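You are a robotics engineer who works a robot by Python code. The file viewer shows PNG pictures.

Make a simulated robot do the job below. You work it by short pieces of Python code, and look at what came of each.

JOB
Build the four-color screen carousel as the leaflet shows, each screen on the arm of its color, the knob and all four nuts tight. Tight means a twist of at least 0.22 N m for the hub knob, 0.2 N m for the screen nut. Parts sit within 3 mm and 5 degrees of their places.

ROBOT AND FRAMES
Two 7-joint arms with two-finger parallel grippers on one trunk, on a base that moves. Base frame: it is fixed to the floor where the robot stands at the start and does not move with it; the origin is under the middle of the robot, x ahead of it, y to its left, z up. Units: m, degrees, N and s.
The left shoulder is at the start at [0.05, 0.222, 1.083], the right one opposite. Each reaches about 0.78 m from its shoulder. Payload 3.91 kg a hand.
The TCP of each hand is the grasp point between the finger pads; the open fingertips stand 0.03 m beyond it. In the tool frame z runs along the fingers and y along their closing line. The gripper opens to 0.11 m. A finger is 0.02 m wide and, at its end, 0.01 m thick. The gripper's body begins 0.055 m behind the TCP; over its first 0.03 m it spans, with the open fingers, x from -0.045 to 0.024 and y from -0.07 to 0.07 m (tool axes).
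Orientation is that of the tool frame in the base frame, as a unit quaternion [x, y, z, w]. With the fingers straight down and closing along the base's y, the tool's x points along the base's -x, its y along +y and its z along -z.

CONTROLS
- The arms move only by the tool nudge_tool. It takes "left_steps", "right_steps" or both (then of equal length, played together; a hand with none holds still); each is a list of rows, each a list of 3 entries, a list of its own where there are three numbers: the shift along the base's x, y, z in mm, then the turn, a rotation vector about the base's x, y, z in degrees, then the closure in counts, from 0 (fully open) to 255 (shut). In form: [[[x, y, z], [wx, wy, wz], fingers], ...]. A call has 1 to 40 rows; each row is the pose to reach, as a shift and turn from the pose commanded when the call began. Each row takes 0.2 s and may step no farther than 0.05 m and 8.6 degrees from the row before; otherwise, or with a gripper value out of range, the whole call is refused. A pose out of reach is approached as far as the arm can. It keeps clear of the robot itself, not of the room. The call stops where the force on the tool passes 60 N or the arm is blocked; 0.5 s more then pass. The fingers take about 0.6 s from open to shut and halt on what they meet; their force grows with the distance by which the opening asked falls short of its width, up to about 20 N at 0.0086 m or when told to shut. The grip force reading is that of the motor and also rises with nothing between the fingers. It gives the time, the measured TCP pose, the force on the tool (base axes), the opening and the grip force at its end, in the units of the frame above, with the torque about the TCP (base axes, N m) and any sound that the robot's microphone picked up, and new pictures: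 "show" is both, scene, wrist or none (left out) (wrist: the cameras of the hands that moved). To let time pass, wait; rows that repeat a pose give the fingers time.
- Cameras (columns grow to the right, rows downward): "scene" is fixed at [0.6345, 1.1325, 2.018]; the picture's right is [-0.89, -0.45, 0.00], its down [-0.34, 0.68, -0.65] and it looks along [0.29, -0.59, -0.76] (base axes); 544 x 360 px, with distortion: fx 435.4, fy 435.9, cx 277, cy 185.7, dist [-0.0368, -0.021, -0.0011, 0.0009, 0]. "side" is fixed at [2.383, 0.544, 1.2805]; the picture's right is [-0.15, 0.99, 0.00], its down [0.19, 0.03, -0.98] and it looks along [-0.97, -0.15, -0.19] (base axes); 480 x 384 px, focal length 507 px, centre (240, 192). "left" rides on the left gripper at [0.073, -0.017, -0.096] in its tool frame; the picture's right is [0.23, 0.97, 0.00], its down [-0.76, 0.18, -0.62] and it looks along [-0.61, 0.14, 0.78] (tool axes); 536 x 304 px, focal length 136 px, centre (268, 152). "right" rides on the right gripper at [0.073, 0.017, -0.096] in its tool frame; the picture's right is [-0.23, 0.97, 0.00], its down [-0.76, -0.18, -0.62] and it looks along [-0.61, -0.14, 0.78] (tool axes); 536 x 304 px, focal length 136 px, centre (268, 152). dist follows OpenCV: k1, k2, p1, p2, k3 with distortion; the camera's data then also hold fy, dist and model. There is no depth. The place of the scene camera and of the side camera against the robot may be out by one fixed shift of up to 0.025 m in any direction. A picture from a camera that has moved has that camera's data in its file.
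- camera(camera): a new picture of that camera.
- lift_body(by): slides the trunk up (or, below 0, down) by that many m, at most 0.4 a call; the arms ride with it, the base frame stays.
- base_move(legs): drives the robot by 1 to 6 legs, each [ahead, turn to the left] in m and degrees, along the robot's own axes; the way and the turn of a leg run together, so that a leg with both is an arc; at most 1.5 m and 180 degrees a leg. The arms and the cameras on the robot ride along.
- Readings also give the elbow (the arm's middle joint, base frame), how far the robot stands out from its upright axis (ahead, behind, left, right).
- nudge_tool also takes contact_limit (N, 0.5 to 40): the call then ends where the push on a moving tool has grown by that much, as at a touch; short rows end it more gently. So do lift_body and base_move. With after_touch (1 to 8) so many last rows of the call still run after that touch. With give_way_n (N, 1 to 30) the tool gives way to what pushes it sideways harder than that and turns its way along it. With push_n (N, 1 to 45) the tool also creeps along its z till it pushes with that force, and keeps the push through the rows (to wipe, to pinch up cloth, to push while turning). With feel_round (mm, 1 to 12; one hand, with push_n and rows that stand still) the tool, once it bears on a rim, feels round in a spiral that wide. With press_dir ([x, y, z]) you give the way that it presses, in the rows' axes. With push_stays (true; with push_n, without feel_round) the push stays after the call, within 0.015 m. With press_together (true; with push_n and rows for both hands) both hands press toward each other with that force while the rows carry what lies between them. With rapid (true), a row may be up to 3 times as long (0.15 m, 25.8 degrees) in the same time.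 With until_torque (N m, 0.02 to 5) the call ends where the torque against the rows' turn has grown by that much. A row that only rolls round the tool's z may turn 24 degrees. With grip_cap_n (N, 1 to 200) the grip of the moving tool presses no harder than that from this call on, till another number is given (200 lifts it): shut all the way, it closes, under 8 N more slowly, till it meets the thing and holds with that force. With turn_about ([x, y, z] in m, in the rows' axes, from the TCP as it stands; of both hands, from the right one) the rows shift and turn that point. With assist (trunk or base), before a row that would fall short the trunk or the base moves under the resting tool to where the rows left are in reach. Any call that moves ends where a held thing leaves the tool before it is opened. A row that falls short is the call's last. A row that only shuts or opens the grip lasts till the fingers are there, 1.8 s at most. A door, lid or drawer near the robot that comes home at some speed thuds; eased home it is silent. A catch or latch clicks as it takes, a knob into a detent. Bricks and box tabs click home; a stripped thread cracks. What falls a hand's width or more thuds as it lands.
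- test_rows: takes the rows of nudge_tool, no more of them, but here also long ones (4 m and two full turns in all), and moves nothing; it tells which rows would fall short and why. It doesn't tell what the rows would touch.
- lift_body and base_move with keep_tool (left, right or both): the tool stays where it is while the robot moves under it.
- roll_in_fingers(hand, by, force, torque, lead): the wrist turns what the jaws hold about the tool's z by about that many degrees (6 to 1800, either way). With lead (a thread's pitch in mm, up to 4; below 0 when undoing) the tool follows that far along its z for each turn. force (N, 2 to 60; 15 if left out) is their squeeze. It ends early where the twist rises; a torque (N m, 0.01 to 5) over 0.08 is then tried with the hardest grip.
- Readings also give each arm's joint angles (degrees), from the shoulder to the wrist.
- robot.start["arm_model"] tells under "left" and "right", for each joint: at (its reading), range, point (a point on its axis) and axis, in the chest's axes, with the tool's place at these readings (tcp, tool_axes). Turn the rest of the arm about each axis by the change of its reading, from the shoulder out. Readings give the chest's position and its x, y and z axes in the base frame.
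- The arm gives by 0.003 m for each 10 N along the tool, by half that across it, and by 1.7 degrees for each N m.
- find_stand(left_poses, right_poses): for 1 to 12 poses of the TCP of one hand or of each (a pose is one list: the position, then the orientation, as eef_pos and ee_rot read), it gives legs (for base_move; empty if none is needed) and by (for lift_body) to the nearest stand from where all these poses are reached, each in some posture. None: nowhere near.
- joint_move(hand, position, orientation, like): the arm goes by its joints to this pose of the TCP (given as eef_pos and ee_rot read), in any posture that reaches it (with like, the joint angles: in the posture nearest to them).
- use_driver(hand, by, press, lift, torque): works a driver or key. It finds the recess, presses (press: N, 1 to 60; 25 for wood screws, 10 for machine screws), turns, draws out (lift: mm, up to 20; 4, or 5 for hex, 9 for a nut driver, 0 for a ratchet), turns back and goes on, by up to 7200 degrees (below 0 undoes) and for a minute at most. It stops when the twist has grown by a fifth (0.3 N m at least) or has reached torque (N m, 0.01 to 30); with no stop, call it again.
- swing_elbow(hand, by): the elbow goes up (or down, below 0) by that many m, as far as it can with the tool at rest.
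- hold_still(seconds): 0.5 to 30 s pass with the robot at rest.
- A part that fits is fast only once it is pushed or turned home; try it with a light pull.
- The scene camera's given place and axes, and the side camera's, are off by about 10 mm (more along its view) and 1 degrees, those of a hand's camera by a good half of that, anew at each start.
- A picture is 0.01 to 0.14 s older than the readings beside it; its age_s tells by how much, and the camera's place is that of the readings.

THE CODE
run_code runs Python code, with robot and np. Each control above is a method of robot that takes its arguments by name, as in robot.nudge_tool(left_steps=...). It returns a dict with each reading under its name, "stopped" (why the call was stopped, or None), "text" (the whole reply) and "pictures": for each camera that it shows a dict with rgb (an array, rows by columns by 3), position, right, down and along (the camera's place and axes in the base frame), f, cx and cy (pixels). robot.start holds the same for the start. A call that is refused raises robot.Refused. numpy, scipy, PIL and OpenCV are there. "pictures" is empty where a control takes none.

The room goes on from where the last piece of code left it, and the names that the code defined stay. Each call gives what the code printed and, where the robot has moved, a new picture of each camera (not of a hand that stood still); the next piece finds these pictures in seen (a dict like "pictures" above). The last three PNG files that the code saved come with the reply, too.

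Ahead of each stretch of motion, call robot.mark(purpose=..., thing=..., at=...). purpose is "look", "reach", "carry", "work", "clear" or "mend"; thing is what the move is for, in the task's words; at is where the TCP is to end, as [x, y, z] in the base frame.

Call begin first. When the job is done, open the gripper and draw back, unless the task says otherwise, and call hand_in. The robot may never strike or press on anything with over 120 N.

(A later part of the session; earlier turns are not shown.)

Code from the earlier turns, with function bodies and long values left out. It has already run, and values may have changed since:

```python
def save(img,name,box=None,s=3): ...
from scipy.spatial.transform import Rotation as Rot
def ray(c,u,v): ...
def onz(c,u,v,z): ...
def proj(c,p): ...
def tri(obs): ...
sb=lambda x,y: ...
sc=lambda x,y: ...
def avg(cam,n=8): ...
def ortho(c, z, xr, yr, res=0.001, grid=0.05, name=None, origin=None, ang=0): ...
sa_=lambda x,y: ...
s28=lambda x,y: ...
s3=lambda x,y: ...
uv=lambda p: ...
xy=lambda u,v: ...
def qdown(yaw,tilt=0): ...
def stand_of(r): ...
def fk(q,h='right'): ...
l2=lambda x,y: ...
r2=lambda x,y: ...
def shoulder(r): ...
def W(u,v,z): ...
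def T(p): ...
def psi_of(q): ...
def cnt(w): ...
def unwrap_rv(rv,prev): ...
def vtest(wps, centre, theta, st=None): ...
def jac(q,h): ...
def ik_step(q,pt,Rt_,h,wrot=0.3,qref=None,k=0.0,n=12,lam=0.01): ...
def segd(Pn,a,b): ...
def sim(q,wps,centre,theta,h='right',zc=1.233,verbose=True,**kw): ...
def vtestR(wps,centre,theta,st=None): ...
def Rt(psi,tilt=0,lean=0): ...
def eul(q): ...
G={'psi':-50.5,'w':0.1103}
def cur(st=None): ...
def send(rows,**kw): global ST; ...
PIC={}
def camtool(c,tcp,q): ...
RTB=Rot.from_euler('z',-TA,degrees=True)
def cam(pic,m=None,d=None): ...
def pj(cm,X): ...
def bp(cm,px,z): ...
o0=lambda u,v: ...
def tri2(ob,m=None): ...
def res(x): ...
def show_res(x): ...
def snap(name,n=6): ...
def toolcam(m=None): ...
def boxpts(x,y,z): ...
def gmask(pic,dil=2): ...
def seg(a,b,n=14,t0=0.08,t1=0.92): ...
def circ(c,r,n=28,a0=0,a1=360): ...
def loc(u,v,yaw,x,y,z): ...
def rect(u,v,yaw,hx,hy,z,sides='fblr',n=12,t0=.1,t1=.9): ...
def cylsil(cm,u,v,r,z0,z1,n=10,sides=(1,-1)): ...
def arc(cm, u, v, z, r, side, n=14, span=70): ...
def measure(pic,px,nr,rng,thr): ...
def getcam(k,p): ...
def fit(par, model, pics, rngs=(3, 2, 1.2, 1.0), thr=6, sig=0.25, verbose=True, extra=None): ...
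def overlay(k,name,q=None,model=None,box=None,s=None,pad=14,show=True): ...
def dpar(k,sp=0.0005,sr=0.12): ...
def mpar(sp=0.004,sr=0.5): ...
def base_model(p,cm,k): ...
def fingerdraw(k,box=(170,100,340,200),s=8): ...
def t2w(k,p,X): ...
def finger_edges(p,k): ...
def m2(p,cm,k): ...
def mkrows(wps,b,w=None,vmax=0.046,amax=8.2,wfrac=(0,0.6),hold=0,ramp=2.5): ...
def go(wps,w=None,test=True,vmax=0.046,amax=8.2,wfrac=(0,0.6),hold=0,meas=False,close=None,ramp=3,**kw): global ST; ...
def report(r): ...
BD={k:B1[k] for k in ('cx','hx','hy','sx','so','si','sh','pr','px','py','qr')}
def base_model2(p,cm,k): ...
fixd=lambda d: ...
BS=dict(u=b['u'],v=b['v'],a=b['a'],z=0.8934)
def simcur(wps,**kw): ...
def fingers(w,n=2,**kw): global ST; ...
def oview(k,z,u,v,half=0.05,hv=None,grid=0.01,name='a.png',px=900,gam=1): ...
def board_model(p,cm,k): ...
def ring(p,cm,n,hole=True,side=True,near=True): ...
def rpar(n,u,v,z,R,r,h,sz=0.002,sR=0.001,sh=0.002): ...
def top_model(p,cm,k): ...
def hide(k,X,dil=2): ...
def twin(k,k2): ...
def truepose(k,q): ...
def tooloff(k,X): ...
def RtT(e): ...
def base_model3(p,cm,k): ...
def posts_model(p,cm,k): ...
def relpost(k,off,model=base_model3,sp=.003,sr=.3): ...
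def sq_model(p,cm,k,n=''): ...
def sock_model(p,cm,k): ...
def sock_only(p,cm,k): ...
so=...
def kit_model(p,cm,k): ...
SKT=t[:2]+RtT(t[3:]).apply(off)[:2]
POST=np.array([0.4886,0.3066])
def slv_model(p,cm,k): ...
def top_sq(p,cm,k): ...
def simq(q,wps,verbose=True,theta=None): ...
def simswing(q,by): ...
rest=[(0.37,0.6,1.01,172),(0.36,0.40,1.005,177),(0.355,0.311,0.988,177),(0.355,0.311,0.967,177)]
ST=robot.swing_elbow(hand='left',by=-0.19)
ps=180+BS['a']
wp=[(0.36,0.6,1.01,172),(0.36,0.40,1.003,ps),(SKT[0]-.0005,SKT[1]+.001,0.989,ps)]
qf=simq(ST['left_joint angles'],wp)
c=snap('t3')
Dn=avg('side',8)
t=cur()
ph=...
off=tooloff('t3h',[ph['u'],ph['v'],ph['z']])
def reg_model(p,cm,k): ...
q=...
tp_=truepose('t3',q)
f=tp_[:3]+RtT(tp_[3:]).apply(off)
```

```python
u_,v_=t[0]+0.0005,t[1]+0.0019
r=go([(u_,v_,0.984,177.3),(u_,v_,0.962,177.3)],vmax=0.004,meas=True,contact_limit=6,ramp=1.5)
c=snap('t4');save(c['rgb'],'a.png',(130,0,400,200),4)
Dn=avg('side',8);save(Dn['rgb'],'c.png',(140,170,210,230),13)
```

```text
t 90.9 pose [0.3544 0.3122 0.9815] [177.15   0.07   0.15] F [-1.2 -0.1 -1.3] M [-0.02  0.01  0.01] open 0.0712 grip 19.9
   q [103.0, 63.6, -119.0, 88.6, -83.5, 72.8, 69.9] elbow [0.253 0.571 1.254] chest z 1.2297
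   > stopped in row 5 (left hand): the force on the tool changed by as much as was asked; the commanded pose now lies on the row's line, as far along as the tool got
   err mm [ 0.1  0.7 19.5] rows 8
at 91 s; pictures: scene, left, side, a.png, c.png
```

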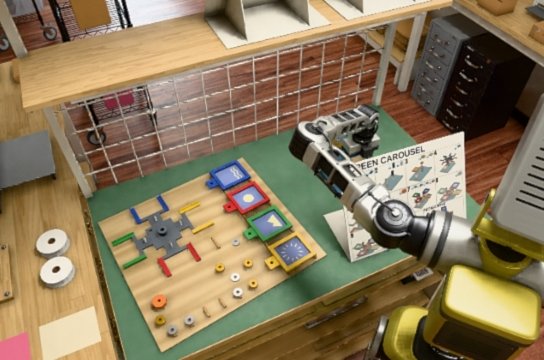

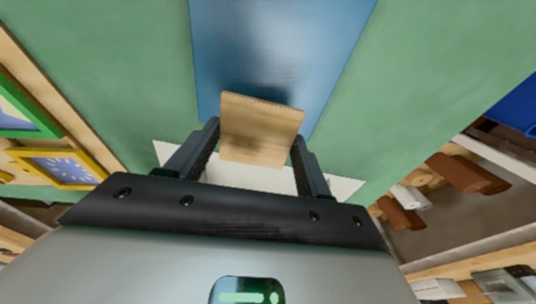

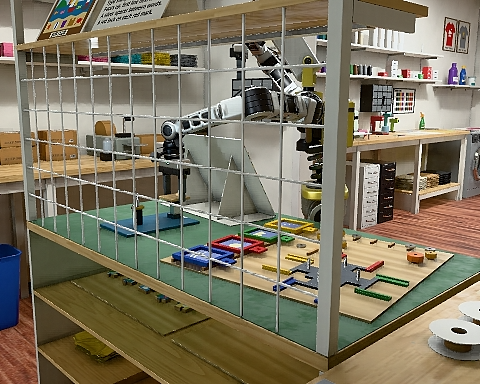

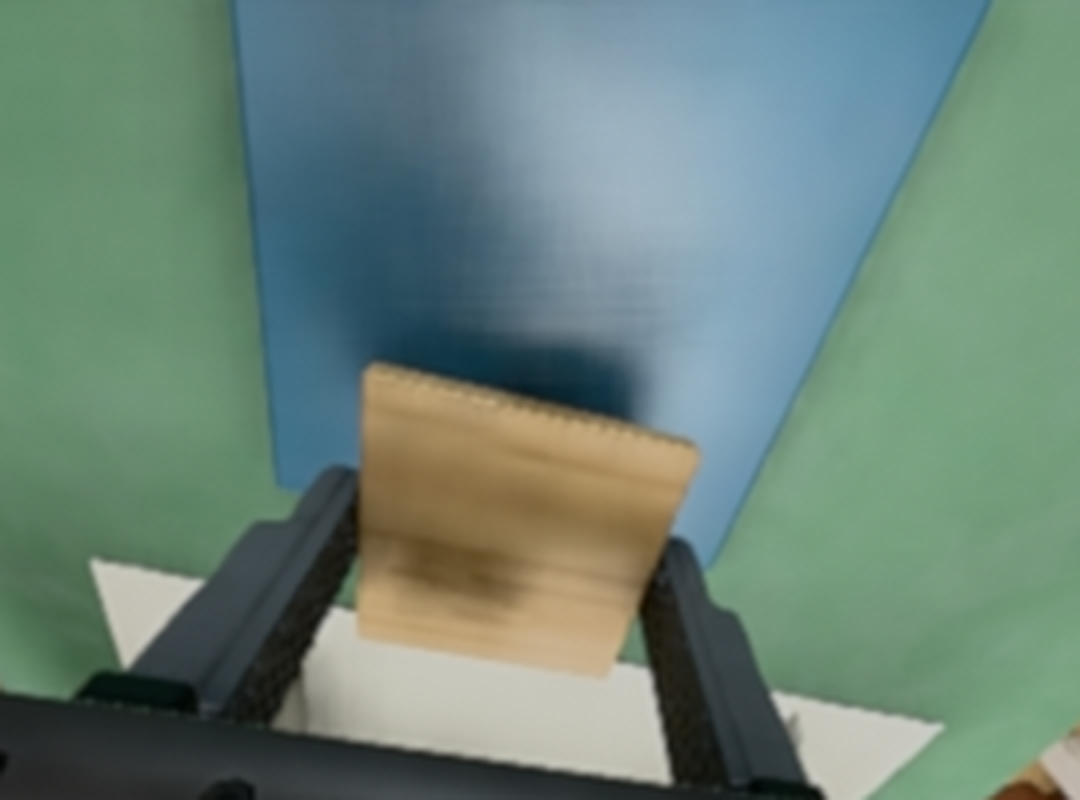

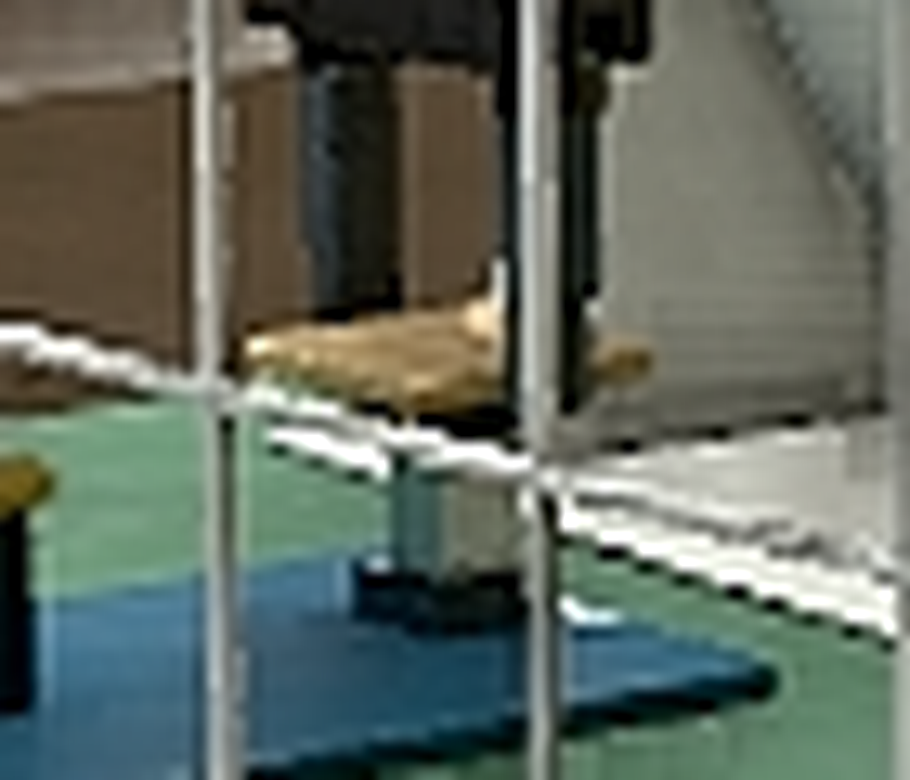

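```python
t=cur()
hide('t4',t2w('t4',{},boxpts((off[0]-.036,off[0]+.036),(-.036,.036),(off[2],off[2]+.007))),2)
hide('w2',t2w('w2',{},boxpts((-.012,.014),(-.012,.012),(.053,.005))),2)
q=fit(dict(u=(.4885,0),v=(.3056,.003),a=(-2.7,.5),hx=(.125,.002),hy=(.0821,.002),fu=(.275,.004),fv=(.477,.004),fa=(-4.7,1),fl=(.412,.01),**dpar('t4',.003,.15),**dpar('w2',.003,.15)),reg_model,['w3','t4','w2'],rngs=(4,3,2,1.2,1))
tp_=truepose('t4',q);f=tp_[:3]+RtT(tp_[3:]).apply(off+[0,0,.018]);print(tp_,t,'rel mm',(f[:2]-SKT)*1000)
d=np.array([q['w2d%d'%i] for i in range(6)]);print('socket via w2',np.array([so['u'],so['v']])+d[:2]+np.cross(d[3:],[0,0,-0.07])[:2],'centre line',loc(q['u'],q['v'],q['a'],-.1343,0,0),SKT)
```

```text
v=0.3056(0.0001)  a=-2.6545(0.0425)  hx=0.1253(0.0001)  hy=0.0821(0.0000)  fu=0.2751(0.0002)  fv=0.4771(0.0002)  fa=-4.7225(0.0406)  fl=0.4120(0.0004)
   w3 n 115 / 190 med|e| 0.08 
   t4 n 81 / 190 med|e| 0.07 [np.float64(-0.04), np.float64(-1.04), np.float64(-2.07), np.float64(0.02), np.float64(-0.07), np.float64(-0.08)]
   w2 n 133 / 190 med|e| 0.09 [np.float64(-0.14), np.float64(-0.31), np.float64(-1.33), np.float64(0.08), np.float64(-0.14), np.float64(0.01)]
[  0.3544   0.3111   0.9794 177.0718   0.0022   0.1276] [  0.3544   0.3122   0.9815 177.152    0.068    0.147 ] rel mm [-0.1211  0.3308]
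socket via w2 [0.3541 0.3105] centre line [0.3543 0.3118 0.    ] [0.3551 0.3107]
at 91 s; pictures: none, as the robot has not moved
```

```python
def feel(mm=3,push=12,**kw):
    global ST
    ST=robot.nudge_tool(left_steps=[[[0,0,0],[0,0,0],cnt(G['w'])]]*2,push_n=push,feel_round=mm,**kw);report(ST);G['cmd']=cur()
robot.mark(purpose="work",thing="wooden platen",at=list(W(*SKT,0.967)))
feel(3,12)
c=snap('t5');save(c['rgb'],'a.png',(130,0,400,200),4)
Dn=avg('side',8);save(Dn['rgb'],'c.png',(140,170,210,230),13)
```

```text
t 108.5 pose [0.3527 0.313  0.9678] [177.01  -0.79   0.81] F [ 3.5 -3.7  6.2] M [-0.184 -0.204  0.01 ] open 0.0712 grip 20.1
   q [98.9, 64.7, -115.5, 89.5, -86.3, 71.5, 70.9] elbow [0.253 0.576 1.243] chest z 1.2297
   > left_mean force: [0.44, 0.31, 7.03]
   > the left tool went since the first touch: [-0.0002, 0.002, -0.0004]
at 109 s; pictures: scene, left, side, a.png, c.png
```

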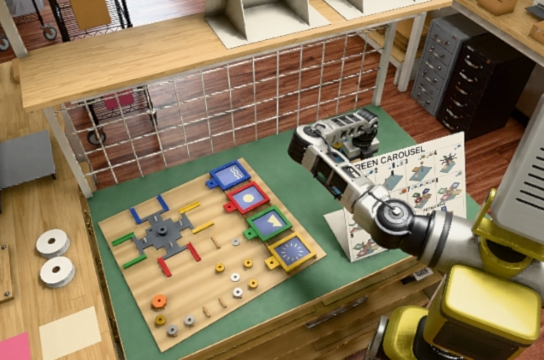

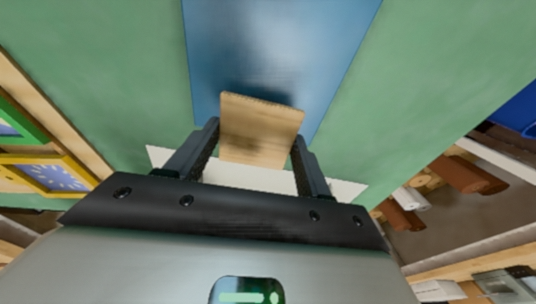

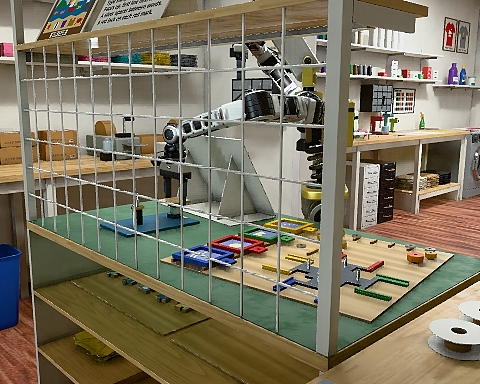

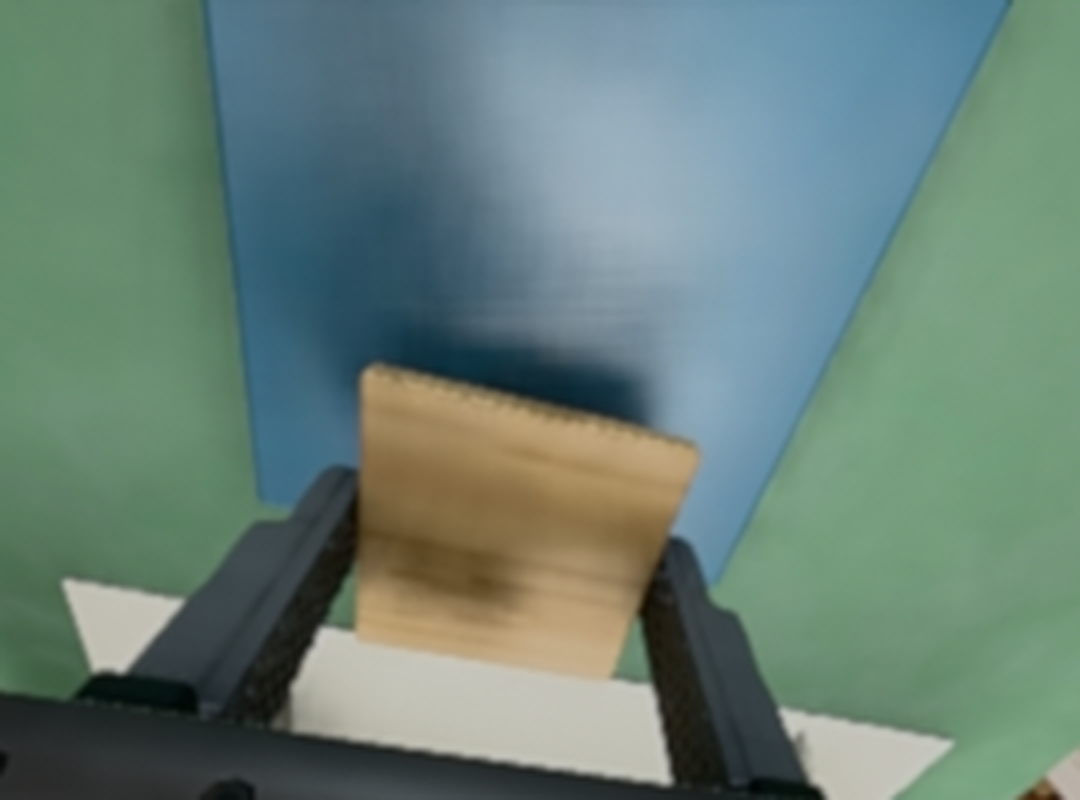

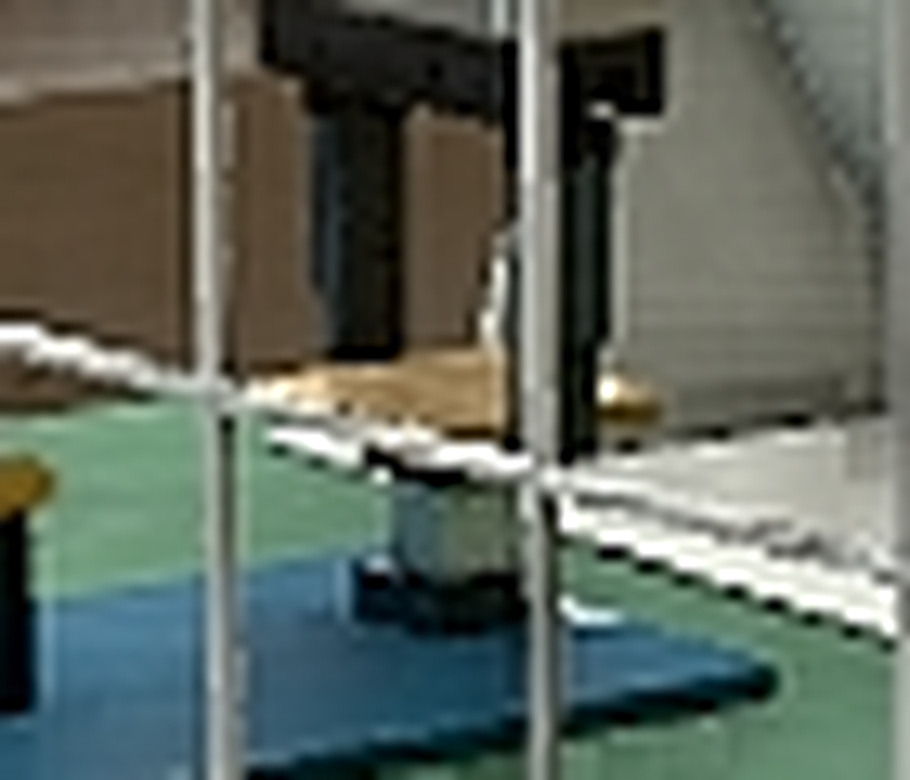

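```python
print(bp(cam(PIC['t2']),(153/4-.5,57/4-.5),0.912),tri2([('t2',(153/4-.5,57/4-.5)),('p1',s3(1222,606))]))
oview('t2',0.8926,0.42,0.95,0.15,0.16,0.02,'b.png',1200)
def tcp_for(P,psi,tilt,d=0.025): return np.array(P)-RtT([psi,tilt,0]).apply([0,0,d])
HB=np.array([0.421,0.968,0.904]);t=cur()
g=tcp_for(HB,224,-27);print(g)
wp=[(t[0]+.001,t[1]-.001,1.0,177),(0.37,0.42,1.02,186,-4),(0.39,0.70,1.0,208,-17),(g[0]-.01,g[1]-.03,g[2]+.05,222,-26),(g[0],g[1],g[2]+.035,224,-27)]
pl=tcp_for([*POST,0.9462+0.0165],214,-27)
ext=[(*g,224,-27),(g[0],g[1]-.01,g[2]+.04,224,-27),(0.45,0.62,1.02,219,-27),(pl[0],pl[1]+.06,pl[2]+.06,214,-27),(pl[0],pl[1],pl[2]+.05,214,-27),(*pl,214,-27)]
simcur(wp+ext)
def testw(wps):
    b=G['cmd'];p0=W(*b[:3]);R0_=Rt(*b[3:]);rows=[];prev=np.zeros(3)
    for y in wps:
        y=np.r_[y,np.zeros(6-len(y))];rv=unwrap_rv((Rt(*y[3:])*R0_.inv()).as_rotvec(degrees=True),prev);prev=rv;rows.append([list((W(*y[:3])-p0)*1000),list(rv),0])
    return robot.test_rows(left_steps=rows)['text']
print(testw(wp+ext))
```

```text
[0.4215 0.9703 0.912 ] [0.4242 0.9944 0.8918]
[0.4128 0.9601 0.9263]
(0.354, 0.312, 1.0, 177.0, 0.0) [ 103.   65. -114.   90.  -85.   77.   70.] err 0.000 0.0 elbow [0.253 0.575 1.252] clear 0.105
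(0.37, 0.42, 1.02, 186.0, -4.0) [ 109.   85. -114.  100.  -93.   83.   71.] err 0.000 0.0 elbow [0.217 0.67  1.236] clear 0.104
(0.39, 0.7, 1.0, 208.0, -17.0) [ 109.  123. -106.   98. -114.   82.   56.] err 0.000 0.0 elbow [0.075 0.786 1.177] clear 0.111
(0.403, 0.93, 0.976, 222.0, -26.0) [ 112.  125. -104.   59. -116.   64.   32.] err 0.000 0.0 elbow [0.067 0.787 1.167] clear 0.237
(0.413, 0.96, 0.961, 224.0, -27.0) [ 117.  120. -109.   45. -114.   59.   26.] err 0.000 0.0 elbow [0.093 0.775 1.164] clear 0.255
(0.413, 0.96, 0.926, 224.0, -27.0) [ 123.  120. -117.   40. -113.   55.   24.] err 0.000 0.0 elbow [0.101 0.767 1.15 ] clear 0.249
(0.413, 0.95, 0.966, 224.0, -27.0) [ 114.  122. -108.   50. -115.   60.   29.] err 0.000 0.0 elbow [0.086 0.779 1.166] clear 0.254
(0.45, 0.62, 1.02, 219.0, -27.0) [ 112.  105. -113.   95. -123.   84.   82.] err 0.000 0.0 elbow [0.154 0.741 1.2  ] clear 0.166
(0.479, 0.36, 1.045, 214.0, -27.0) [ 105.   61. -117.   75. -106.   83.  100.] err 0.000 0.0 elbow [0.256 0.553 1.264] clear 0.124
(0.479, 0.3, 1.035, 214.0, -27.0) [ 101.   49. -116.   64. -103.   82.  101.] err 0.000 0.0 elbow [0.258 0.492 1.26 ] clear 0.115
(0.479, 0.3, 0.985, 214.0, -27.0) [  95.   48. -116.   62. -104.   76.  103.] err 0.000 0.0 elbow [0.259 0.484 1.239] clear 0.096
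every row is in reach
at 109 s; pictures: scene, side, b.png
```

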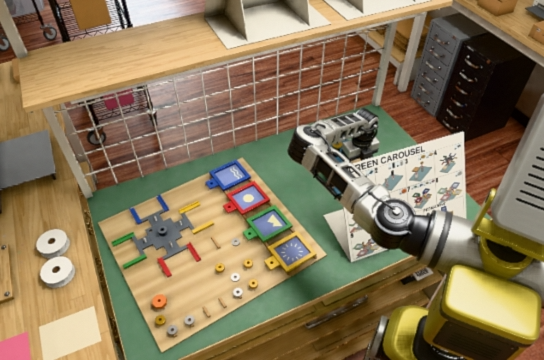

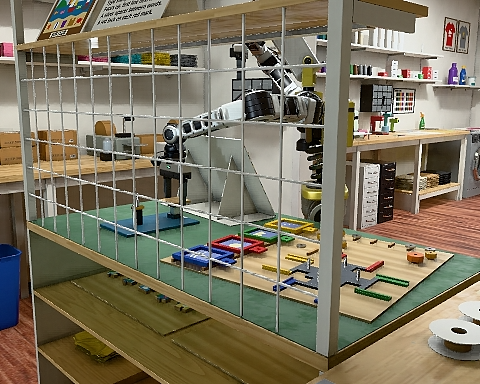

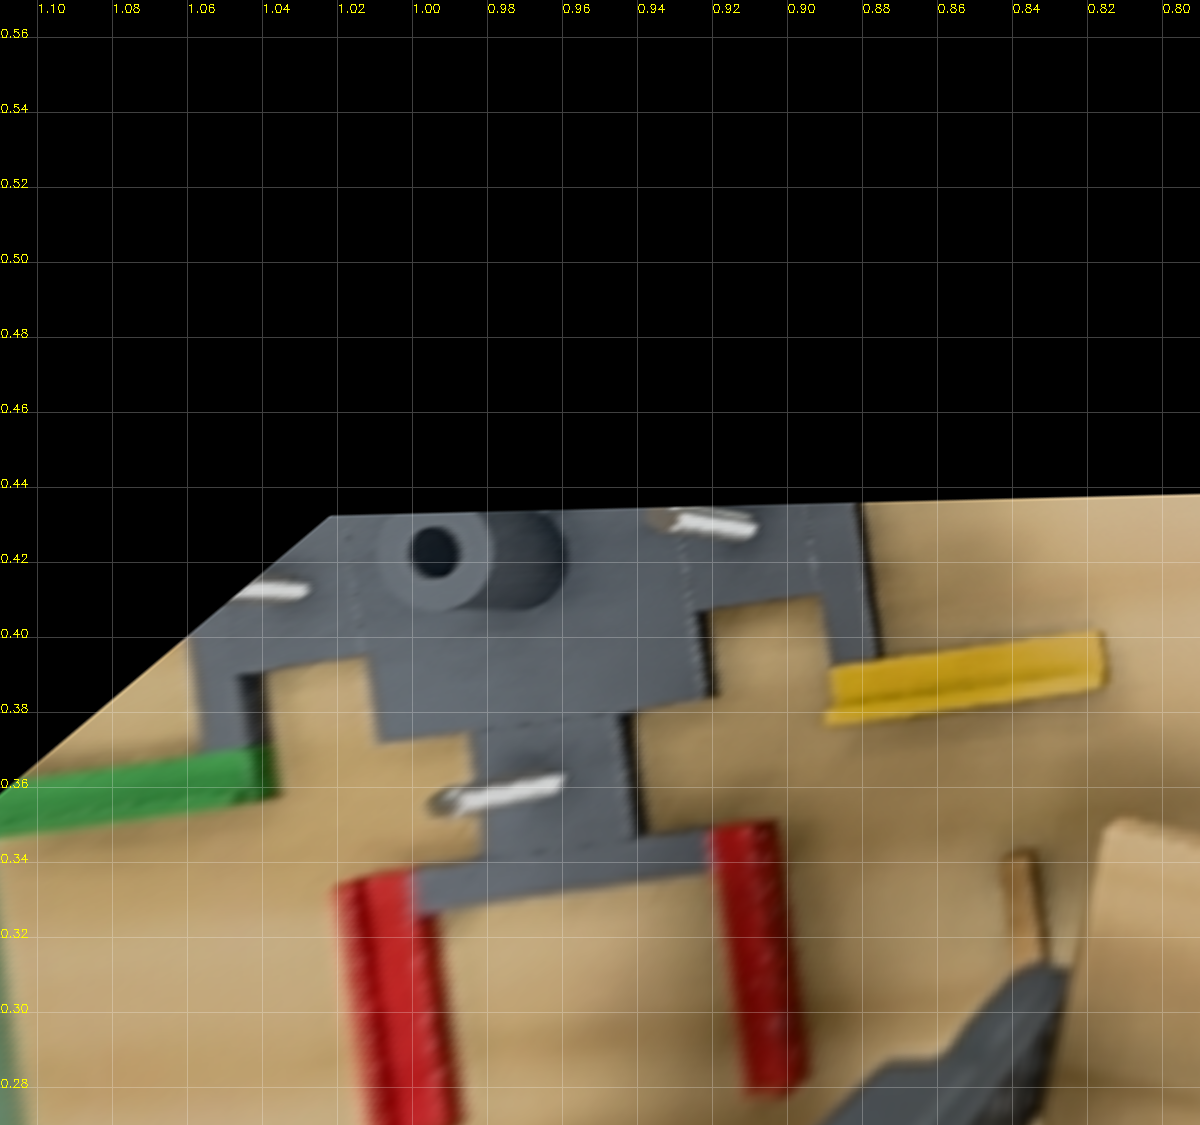

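```python
HB=np.array([0.421,0.972,0.904]);g=tcp_for(HB,225,-25)
robot.mark(purpose="clear",thing="wooden platen",at=list(W(t[0],t[1],1.0)))
fingers(0.086);G['cmd']=cur();t=cur()
wp=[(t[0]+.0005,t[1]-.0005,0.995,177),(0.37,0.42,1.02,186,-4),(0.39,0.70,1.0,208,-16),(g[0]-.008,g[1]-.04,g[2]+.053,223,-24),(g[0],g[1],g[2]+.04,225,-25)]
robot.mark(purpose="reach",thing="hub",at=list(W(g[0],g[1],g[2]+.04)))
r=go(wp,ramp=4,w=0.048,wfrac=(0.3,0.8))
c=snap('h0');save(c['rgb'],'a.png',(60,0,460,220),4);oview('h0',0.8926,0.421,0.972,0.17,0.17,0.02,'b.png',1200)
```

```text
t 109.5 pose [0.3529 0.3131 0.9678] [177.01  -0.79   0.81] F [-0.5 -0.4  0.6] M [ 0.002  0.014 -0.03 ] open 0.086 grip 0.0
   q [98.9, 64.7, -115.5, 89.6, -86.4, 71.6, 71.0] elbow [0.253 0.576 1.243] chest z 1.2297
   > left_mean force: [-0.14, -0.09, 0.35]
t 113.8 pose [0.4114 0.9667 0.9613] [225.03 -24.01  -0.98] F [-0.3  0.5  1. ] M [-0.043  0.056 -0.05 ] open 0.0484 grip 0.1
   q [116.3, 116.9, -109.8, 39.0, -110.6, 61.4, 23.5] elbow [0.106 0.769 1.173] chest z 1.2308
   err mm [-2.1  2.2 -5.4] rows 18
at 114 s; pictures: scene, left, side, a.png, b.png
```

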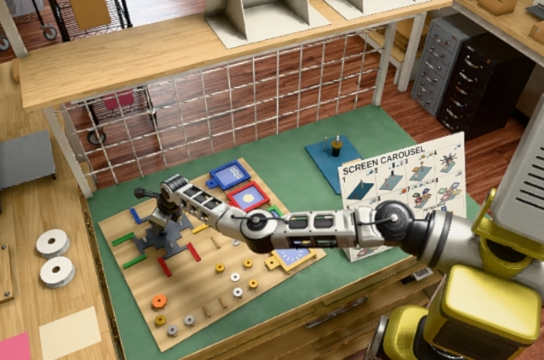

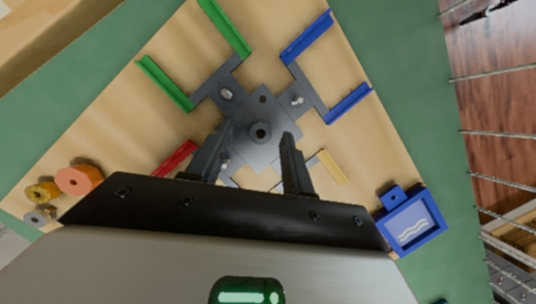

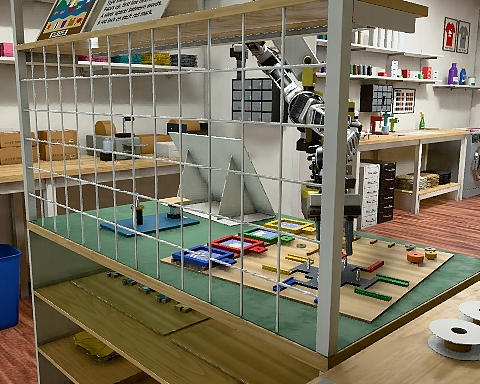

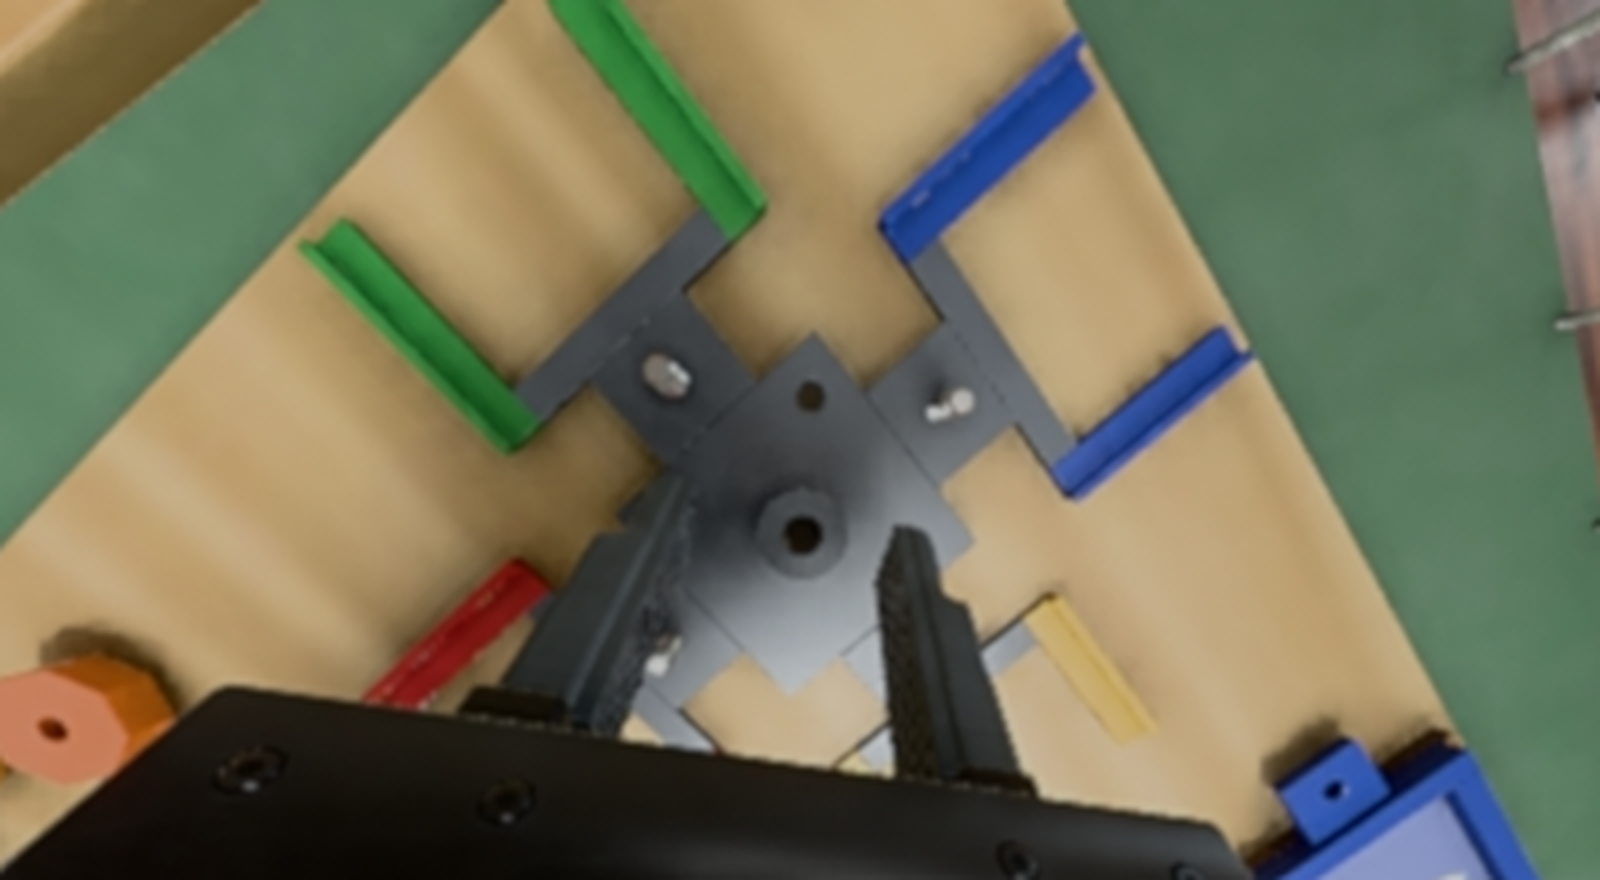

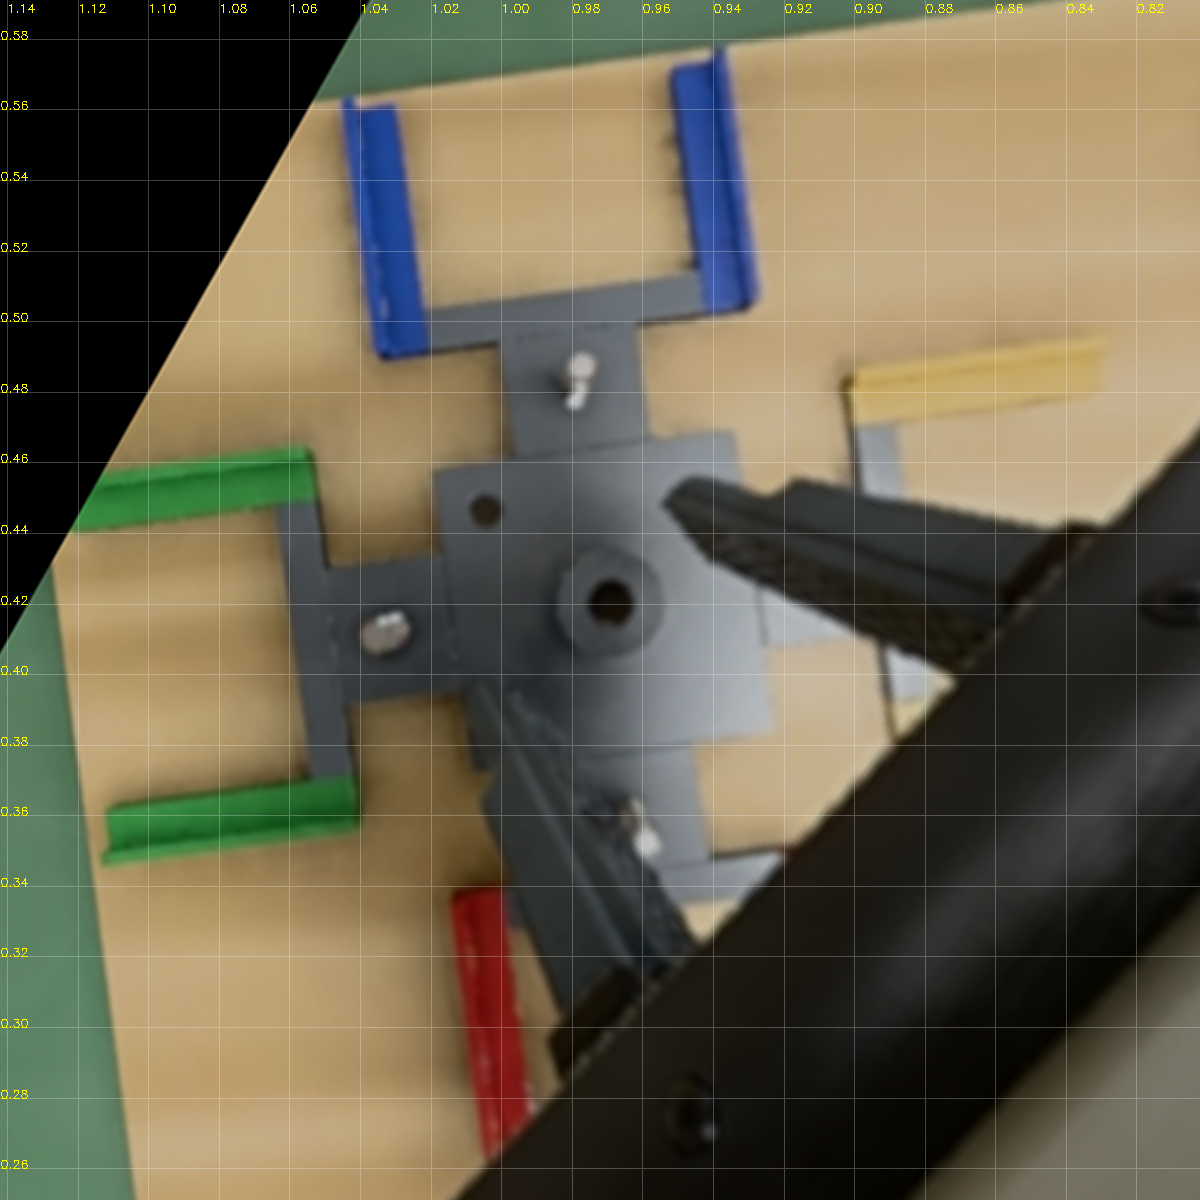

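```python
def hub_model(p,cm,k,studs=True,boss=True):
    u,v,a,z=p['u'],p['v'],p['a'],p['z'];E=[]
    if 'rx' in p: Rh=Rot.from_rotvec([p['rx'],p['ry'],0])
    for j in range(4):
        A=a+90*j;C=lambda x,y,dz=0:loc(u,v,A,x,y,z+dz);rel=loc(0,0,-A,cm[0][0]-u,cm[0][1]-v,0)
        if k+'rel%d'%j not in G: G[k+'rel%d'%j]=rel
        rel=G[k+'rel%d'%j];s_,aw,c0_,c1_,r0,r1,re=[p[x] for x in('s','aw','c0','c1','r0','r1','re')]
        if rel[0]<.088+.01: E.append(seg(C(c1_,-.034),C(c1_,.034),12))
        for sg in(1,-1):
            if rel[0]<.043+.01: E.append(seg(C(s_,sg*.022),C(s_,sg*.041),5))
            if sg*rel[1]<.02+.01: E.append(seg(C(.046,sg*aw),C(.073,sg*aw),6))
            if rel[0]>.076-.01: E.append(seg(C(c0_,sg*.022),C(c0_,sg*.037),4))
            if sg*rel[1]>.039-.015: E.append(seg(C(.092,sg*r0),C(.144,sg*r0),8))
            if sg*rel[1]<.054+.01: E.append(seg(C(.08,sg*r1,p['lh']),C(.144,sg*r1,p['lh']),10))
            if rel[0]<.147: E.append(seg(C(re,sg*.040),C(re,sg*.049),3))
        if studs:
            c=C(p['sr'],0)
            if np.hypot(cm[0][0]-c[0],cm[0][1]-c[1])>.03: E+=cylsil(cm,c[0],c[1],p['tr'],z+.004,z+p['th']-.003,4)
            E.append(arc(cm,c[0],c[1],z+p['th'],p['tr']-.0005,1,5))
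    if boss: E+=[circ((u,v,z+p['bh']),p['br'],14),arc(cm,u,v,z+p['bh'],p['bR'],1,14,85)]
    c=loc(u,v,a,p['ix'],p['ix'],z);E.append(circ(c,p['ir'],12))
    if 'rx' in p:
        o=np.array([u,v,z]);E=[(o+Rh.apply(e[0]-o),o+Rh.apply(e[1]-o)) for e in E]
    return E
hp=dict(u=(.4205,.003),v=(.971,.003),a=(7.3,1),z=(.8926,.001),s=(.043,.001),aw=(.0195,.001),c0=(.076,.001),c1=(.088,.001),r0=(.039,.001),r1=(.054,.001),re=(.147,.001),lh=(.006,.002),sr=(.06,.001),tr=(.004,.0005),th=(.026,.003),bh=(.019,.002),br=(.0065,.0005),bR=(.014,.0005),ix=(.03,.001),ir=(.0045,.0005))
hide('t2',t2w('t2',{},boxpts((-.036,.037),(-.036,.036),(.019,.026))),2)
HF=fit({**hp,**dpar('t2',.0015,.15),**dpar('b0',.002,.2),**dpar('b1',.001,.15)},hub_model,['h0','t2','b0','b1'],rngs=(3,2,1.5,1.2,1),thr=5);overlay('h0','a.png',box=(120,0,400,200));overlay('b1','b.png',box=(0,0,330,160))
```

```text
u=0.4211(0.0000)  v=0.9712(0.0001)  a=7.7892(0.0217)  z=0.8925(0.0005)  s=0.0433(0.0001)  aw=0.0197(0.0001)  c0=0.0769(0.0003)  c1=0.0886(0.0002)  r0=0.0394(0.0001)  r1=0.0540(0.0002)  re=0.1474(0.0004)  lh=0.0036(0.0002)  sr=0.0593(0.0002)  tr=0.0039(0.0000)  th=0.0235(0.0002)  bh=0.0182(0.0002)  br=0.0059(0.0001)  bR=0.0138(0.0001)  ix=0.0295(0.0001)  ir=0.0044(0.0001)
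   h0 n 215 / 332 med|e| 0.11 
   t2 n 126 / 300 med|e| 0.11 [np.float64(0.58), np.float64(3.72), np.float64(-2.74), np.float64(-0.15), np.float64(0.25), np.float64(-0.0)]
   b0 n 52 / 306 med|e| 0.17 [np.float64(1.97), np.float64(-0.91), np.float64(-1.08), np.float64(-0.06), np.float64(0.02), np.float64(0.05)]
   b1 n 52 / 306 med|e| 0.16 [np.float64(0.59), np.float64(-1.35), np.float64(-1.34), np.float64(-0.02), np.float64(-0.19), np.float64(0.05)]
at 114 s; pictures: a.png, b.png
```

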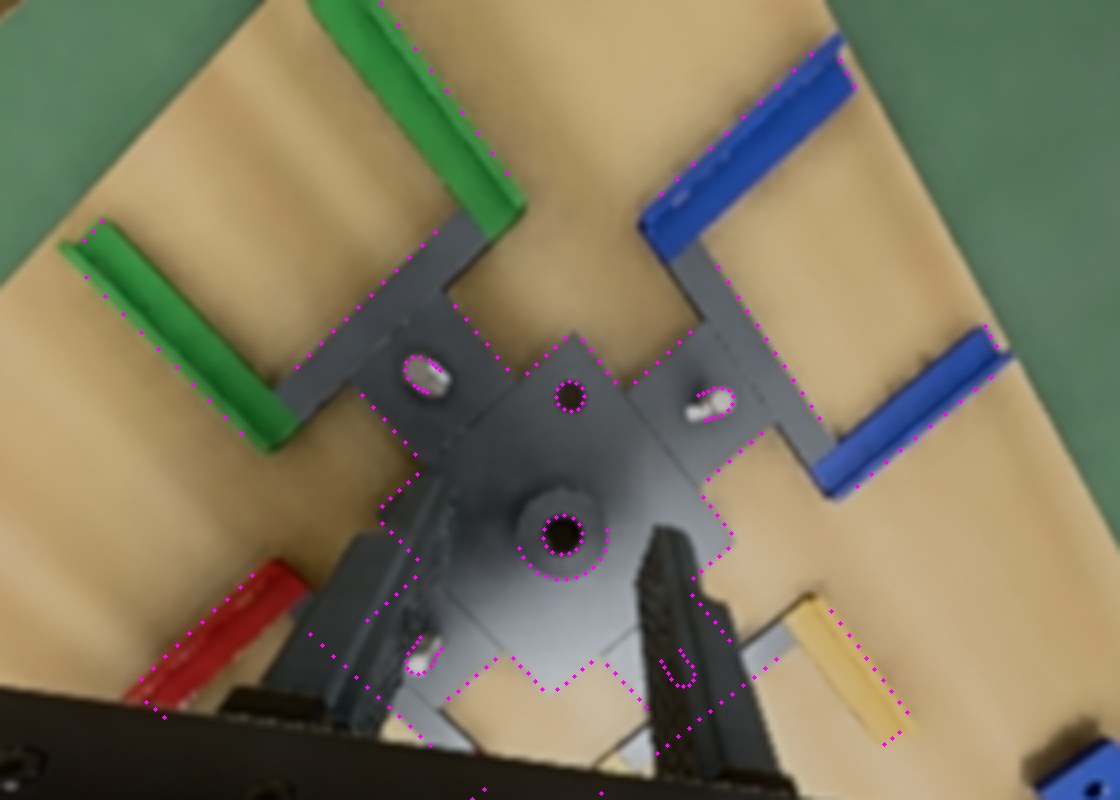

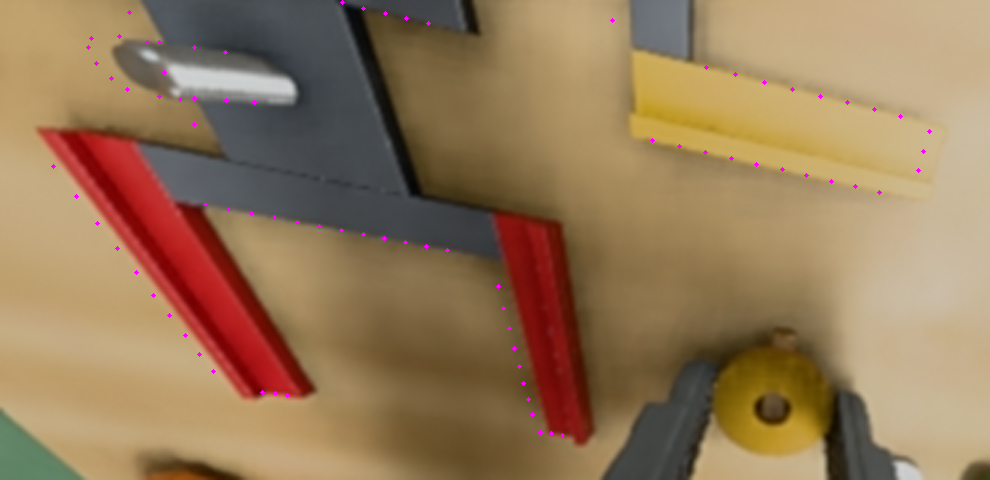

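```python
HD={k:HF[k] for k in ('s','aw','c0','c1','r0','r1','re','lh','sr','tr','th','bh','br','bR','ix','ir')}
h0=fit(dict(u=(.421,.003),v=(.971,.003),a=(7.8,1),z=(.8925,.003),**fixd(HD)),hub_model,['h0'],thr=5)
g=tcp_for([h0['u'],h0['v'],h0['z']+0.0112],225,-25)
robot.mark(purpose="reach",thing="hub",at=list(W(*g)))
r=go([(g[0],g[1],g[2]+.018,225,-25),(*g,225,-25)],vmax=0.016,meas=True,close=0.0)
G['cmd']=cur();t=cur()
c=snap('h1')
h1=fit(dict(u=(h0['u'],.003),v=(h0['v'],.003),a=(7.8,1),z=(.8925,.003),rx=(0,.01),ry=(0,.01),**fixd(HD)),hub_model,['h1'],thr=5);overlay('h1','a.png',box=(100,0,420,200))
```

```text
u=0.4211(0.0000)  v=0.9712(0.0000)  a=7.7952(0.0223)  z=0.8925(0.0001)
   h0 n 215 / 332 med|e| 0.11 
t 115.4 pose [0.4147 0.9654 0.9294] [225.07 -25.47   0.18] F [ 1.1 -0.6  1.2] M [ 0.054  0.029 -0.02 ] open 0.0273 grip 20.3
   q [123.4, 117.2, -118.5, 35.8, -109.5, 55.4, 22.2] elbow [0.111 0.764 1.154] chest z 1.2308
   > left_mean force: [0.24, -0.35, 0.58]
   err mm [1.1 1.7 3.1] rows 6
u=0.4212(0.0000)  v=0.9721(0.0000)  a=7.8799(0.0199)  z=0.8956(0.0001)  rx=-0.0012(0.0011)  ry=0.0042(0.0010)
   h1 n 198 / 332 med|e| 0.13
at 115 s; pictures: scene, left, side, a.png
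```

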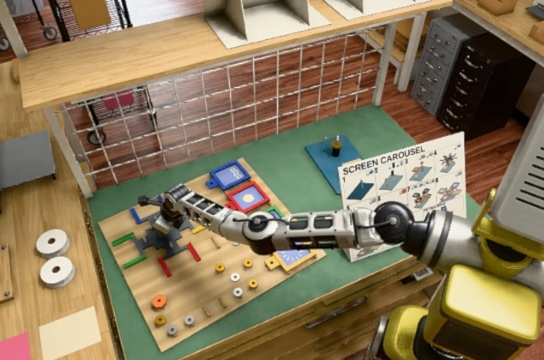

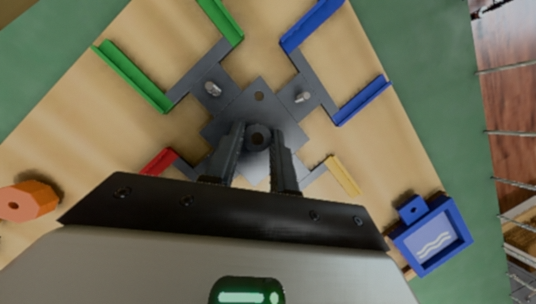

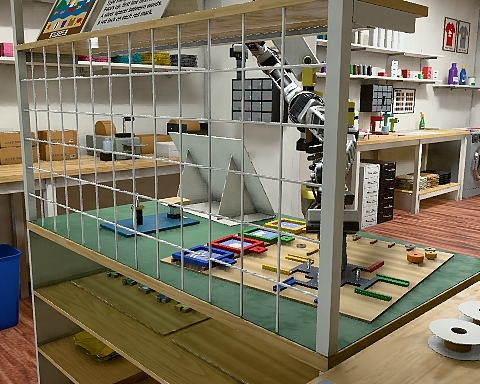

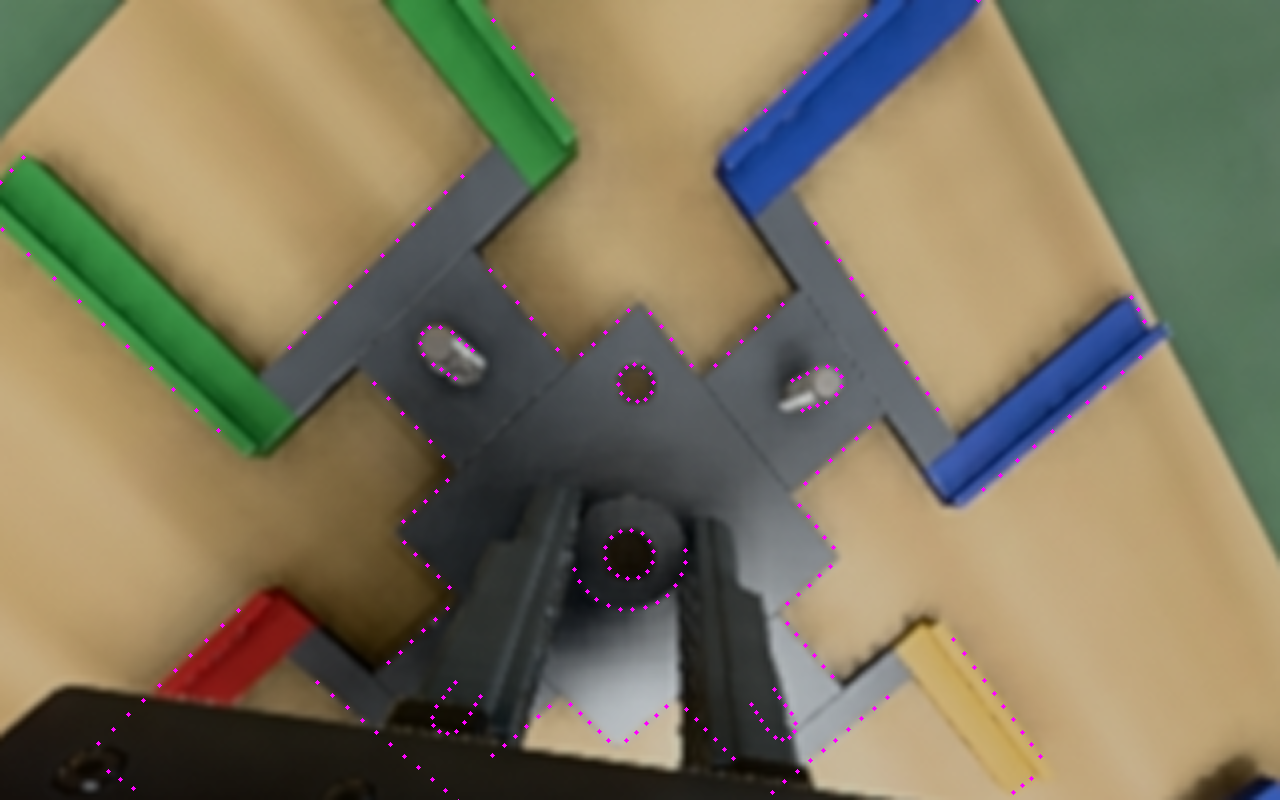

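```python
HD.update(s=.044,aw=.020,c0=.078,c1=.090,r0=.040,r1=.055,re=.150,sr=.060,ix=.030,th=.024,bh=.0185,br=.0061,bR=.014,ir=.0045,lh=.004)
h1=fit(dict(u=(.4212,.003),v=(.972,.003),a=(7.8,1),z=(.893,.003),rx=(0,.01),ry=(0,.01),**fixd(HD)),hub_model,['h1'],thr=5)
def grasp_of(k,q):
    Ro=Rot.from_rotvec([q.get('rx',0),q.get('ry',0),0])*Rot.from_euler('z',q['a'],degrees=True);Rtl=RTB*Rot.from_quat(PIC[k]['q'])
    return tooloff(k,[q['u'],q['v'],q['z']]),Rtl.inv()*Ro
def tcp_pose(gr,P,a):
    R=Rot.from_euler('z',a,degrees=True)*gr[1].inv();e=eul((RTB.inv()*R).as_quat());return np.r_[np.array(P)-R.apply(gr[0]),e]
def near(y,psi): y=np.array(y);y[3]+=360*np.round((psi-y[3])/360);return y
h1['rx']=h1['ry']=0;gr=grasp_of('h1',h1);print(gr[0]*1000)
Hp=lambda u,v,z,a:near(tcp_pose(gr,[u,v,z],a),220)
wp=[Hp(.421,.969,.925,7.8),Hp(.435,.86,.965,6),Hp(.47,.58,1.005,0),Hp(.485,.39,1.008,-2.5),Hp(POST[0],POST[1]+.0005,1.003,-2.7)]
simcur(wp)
robot.mark(purpose="carry",thing="hub",at=list(W(*Hp(*POST,.9512,-2.7)[:3])))
r=go(wp,ramp=5,vmax=0.04)
c=snap('h2');save(c['rgb'],'a.png',(60,0,460,220),4)
```

```text
u=0.4211(0.0000)  v=0.9719(0.0000)  a=7.8467(0.0220)  z=0.8931(0.0001)  rx=-0.0020(0.0010)  ry=0.0057(0.0010)
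   h1 n 198 / 332 med|e| 0.16 
[-7.4085 -0.1229 36.6791]
(0.415, 0.963, 0.961, 225.021, -25.47) [ 116.  118. -110.   41. -110.   59.   25.] err 0.000 0.0 elbow [0.104 0.772 1.172] clear 0.254
(0.428, 0.854, 1.001, 223.221, -25.47) [ 106.  122. -104.   72. -117.   70.   49.] err 0.000 0.0 elbow [0.08  0.787 1.186] clear 0.258
(0.463, 0.574, 1.041, 217.221, -25.47) [ 107.   97. -108.   92. -117.   86.   84.] err 0.000 0.0 elbow [0.183 0.717 1.22 ] clear 0.160
(0.478, 0.385, 1.044, 214.721, -25.47) [ 102.   66. -110.   77. -109.   85.   98.] err 0.000 0.0 elbow [0.254 0.578 1.253] clear 0.123
(0.481, 0.302, 1.039, 214.521, -25.47) [  98.   50. -109.   63. -105.   84.   99.] err 0.000 0.0 elbow [0.26  0.496 1.252] clear 0.108
t 120.0 pose [0.4814 0.2991 1.0385] [214.23 -25.07   0.1 ] F [ 0.4  0.4 -4.6] M [-0.008  0.044  0.02 ] open 0.0273 grip 19.8
   q [98.2, 49.5, -109.6, 61.9, -104.0, 83.9, 98.6] elbow [0.26  0.499 1.254] chest z 1.2288
   err mm [ 0.3 -2.9 -0.8] rows 21
at 120 s; pictures: scene, left, side, a.png
```

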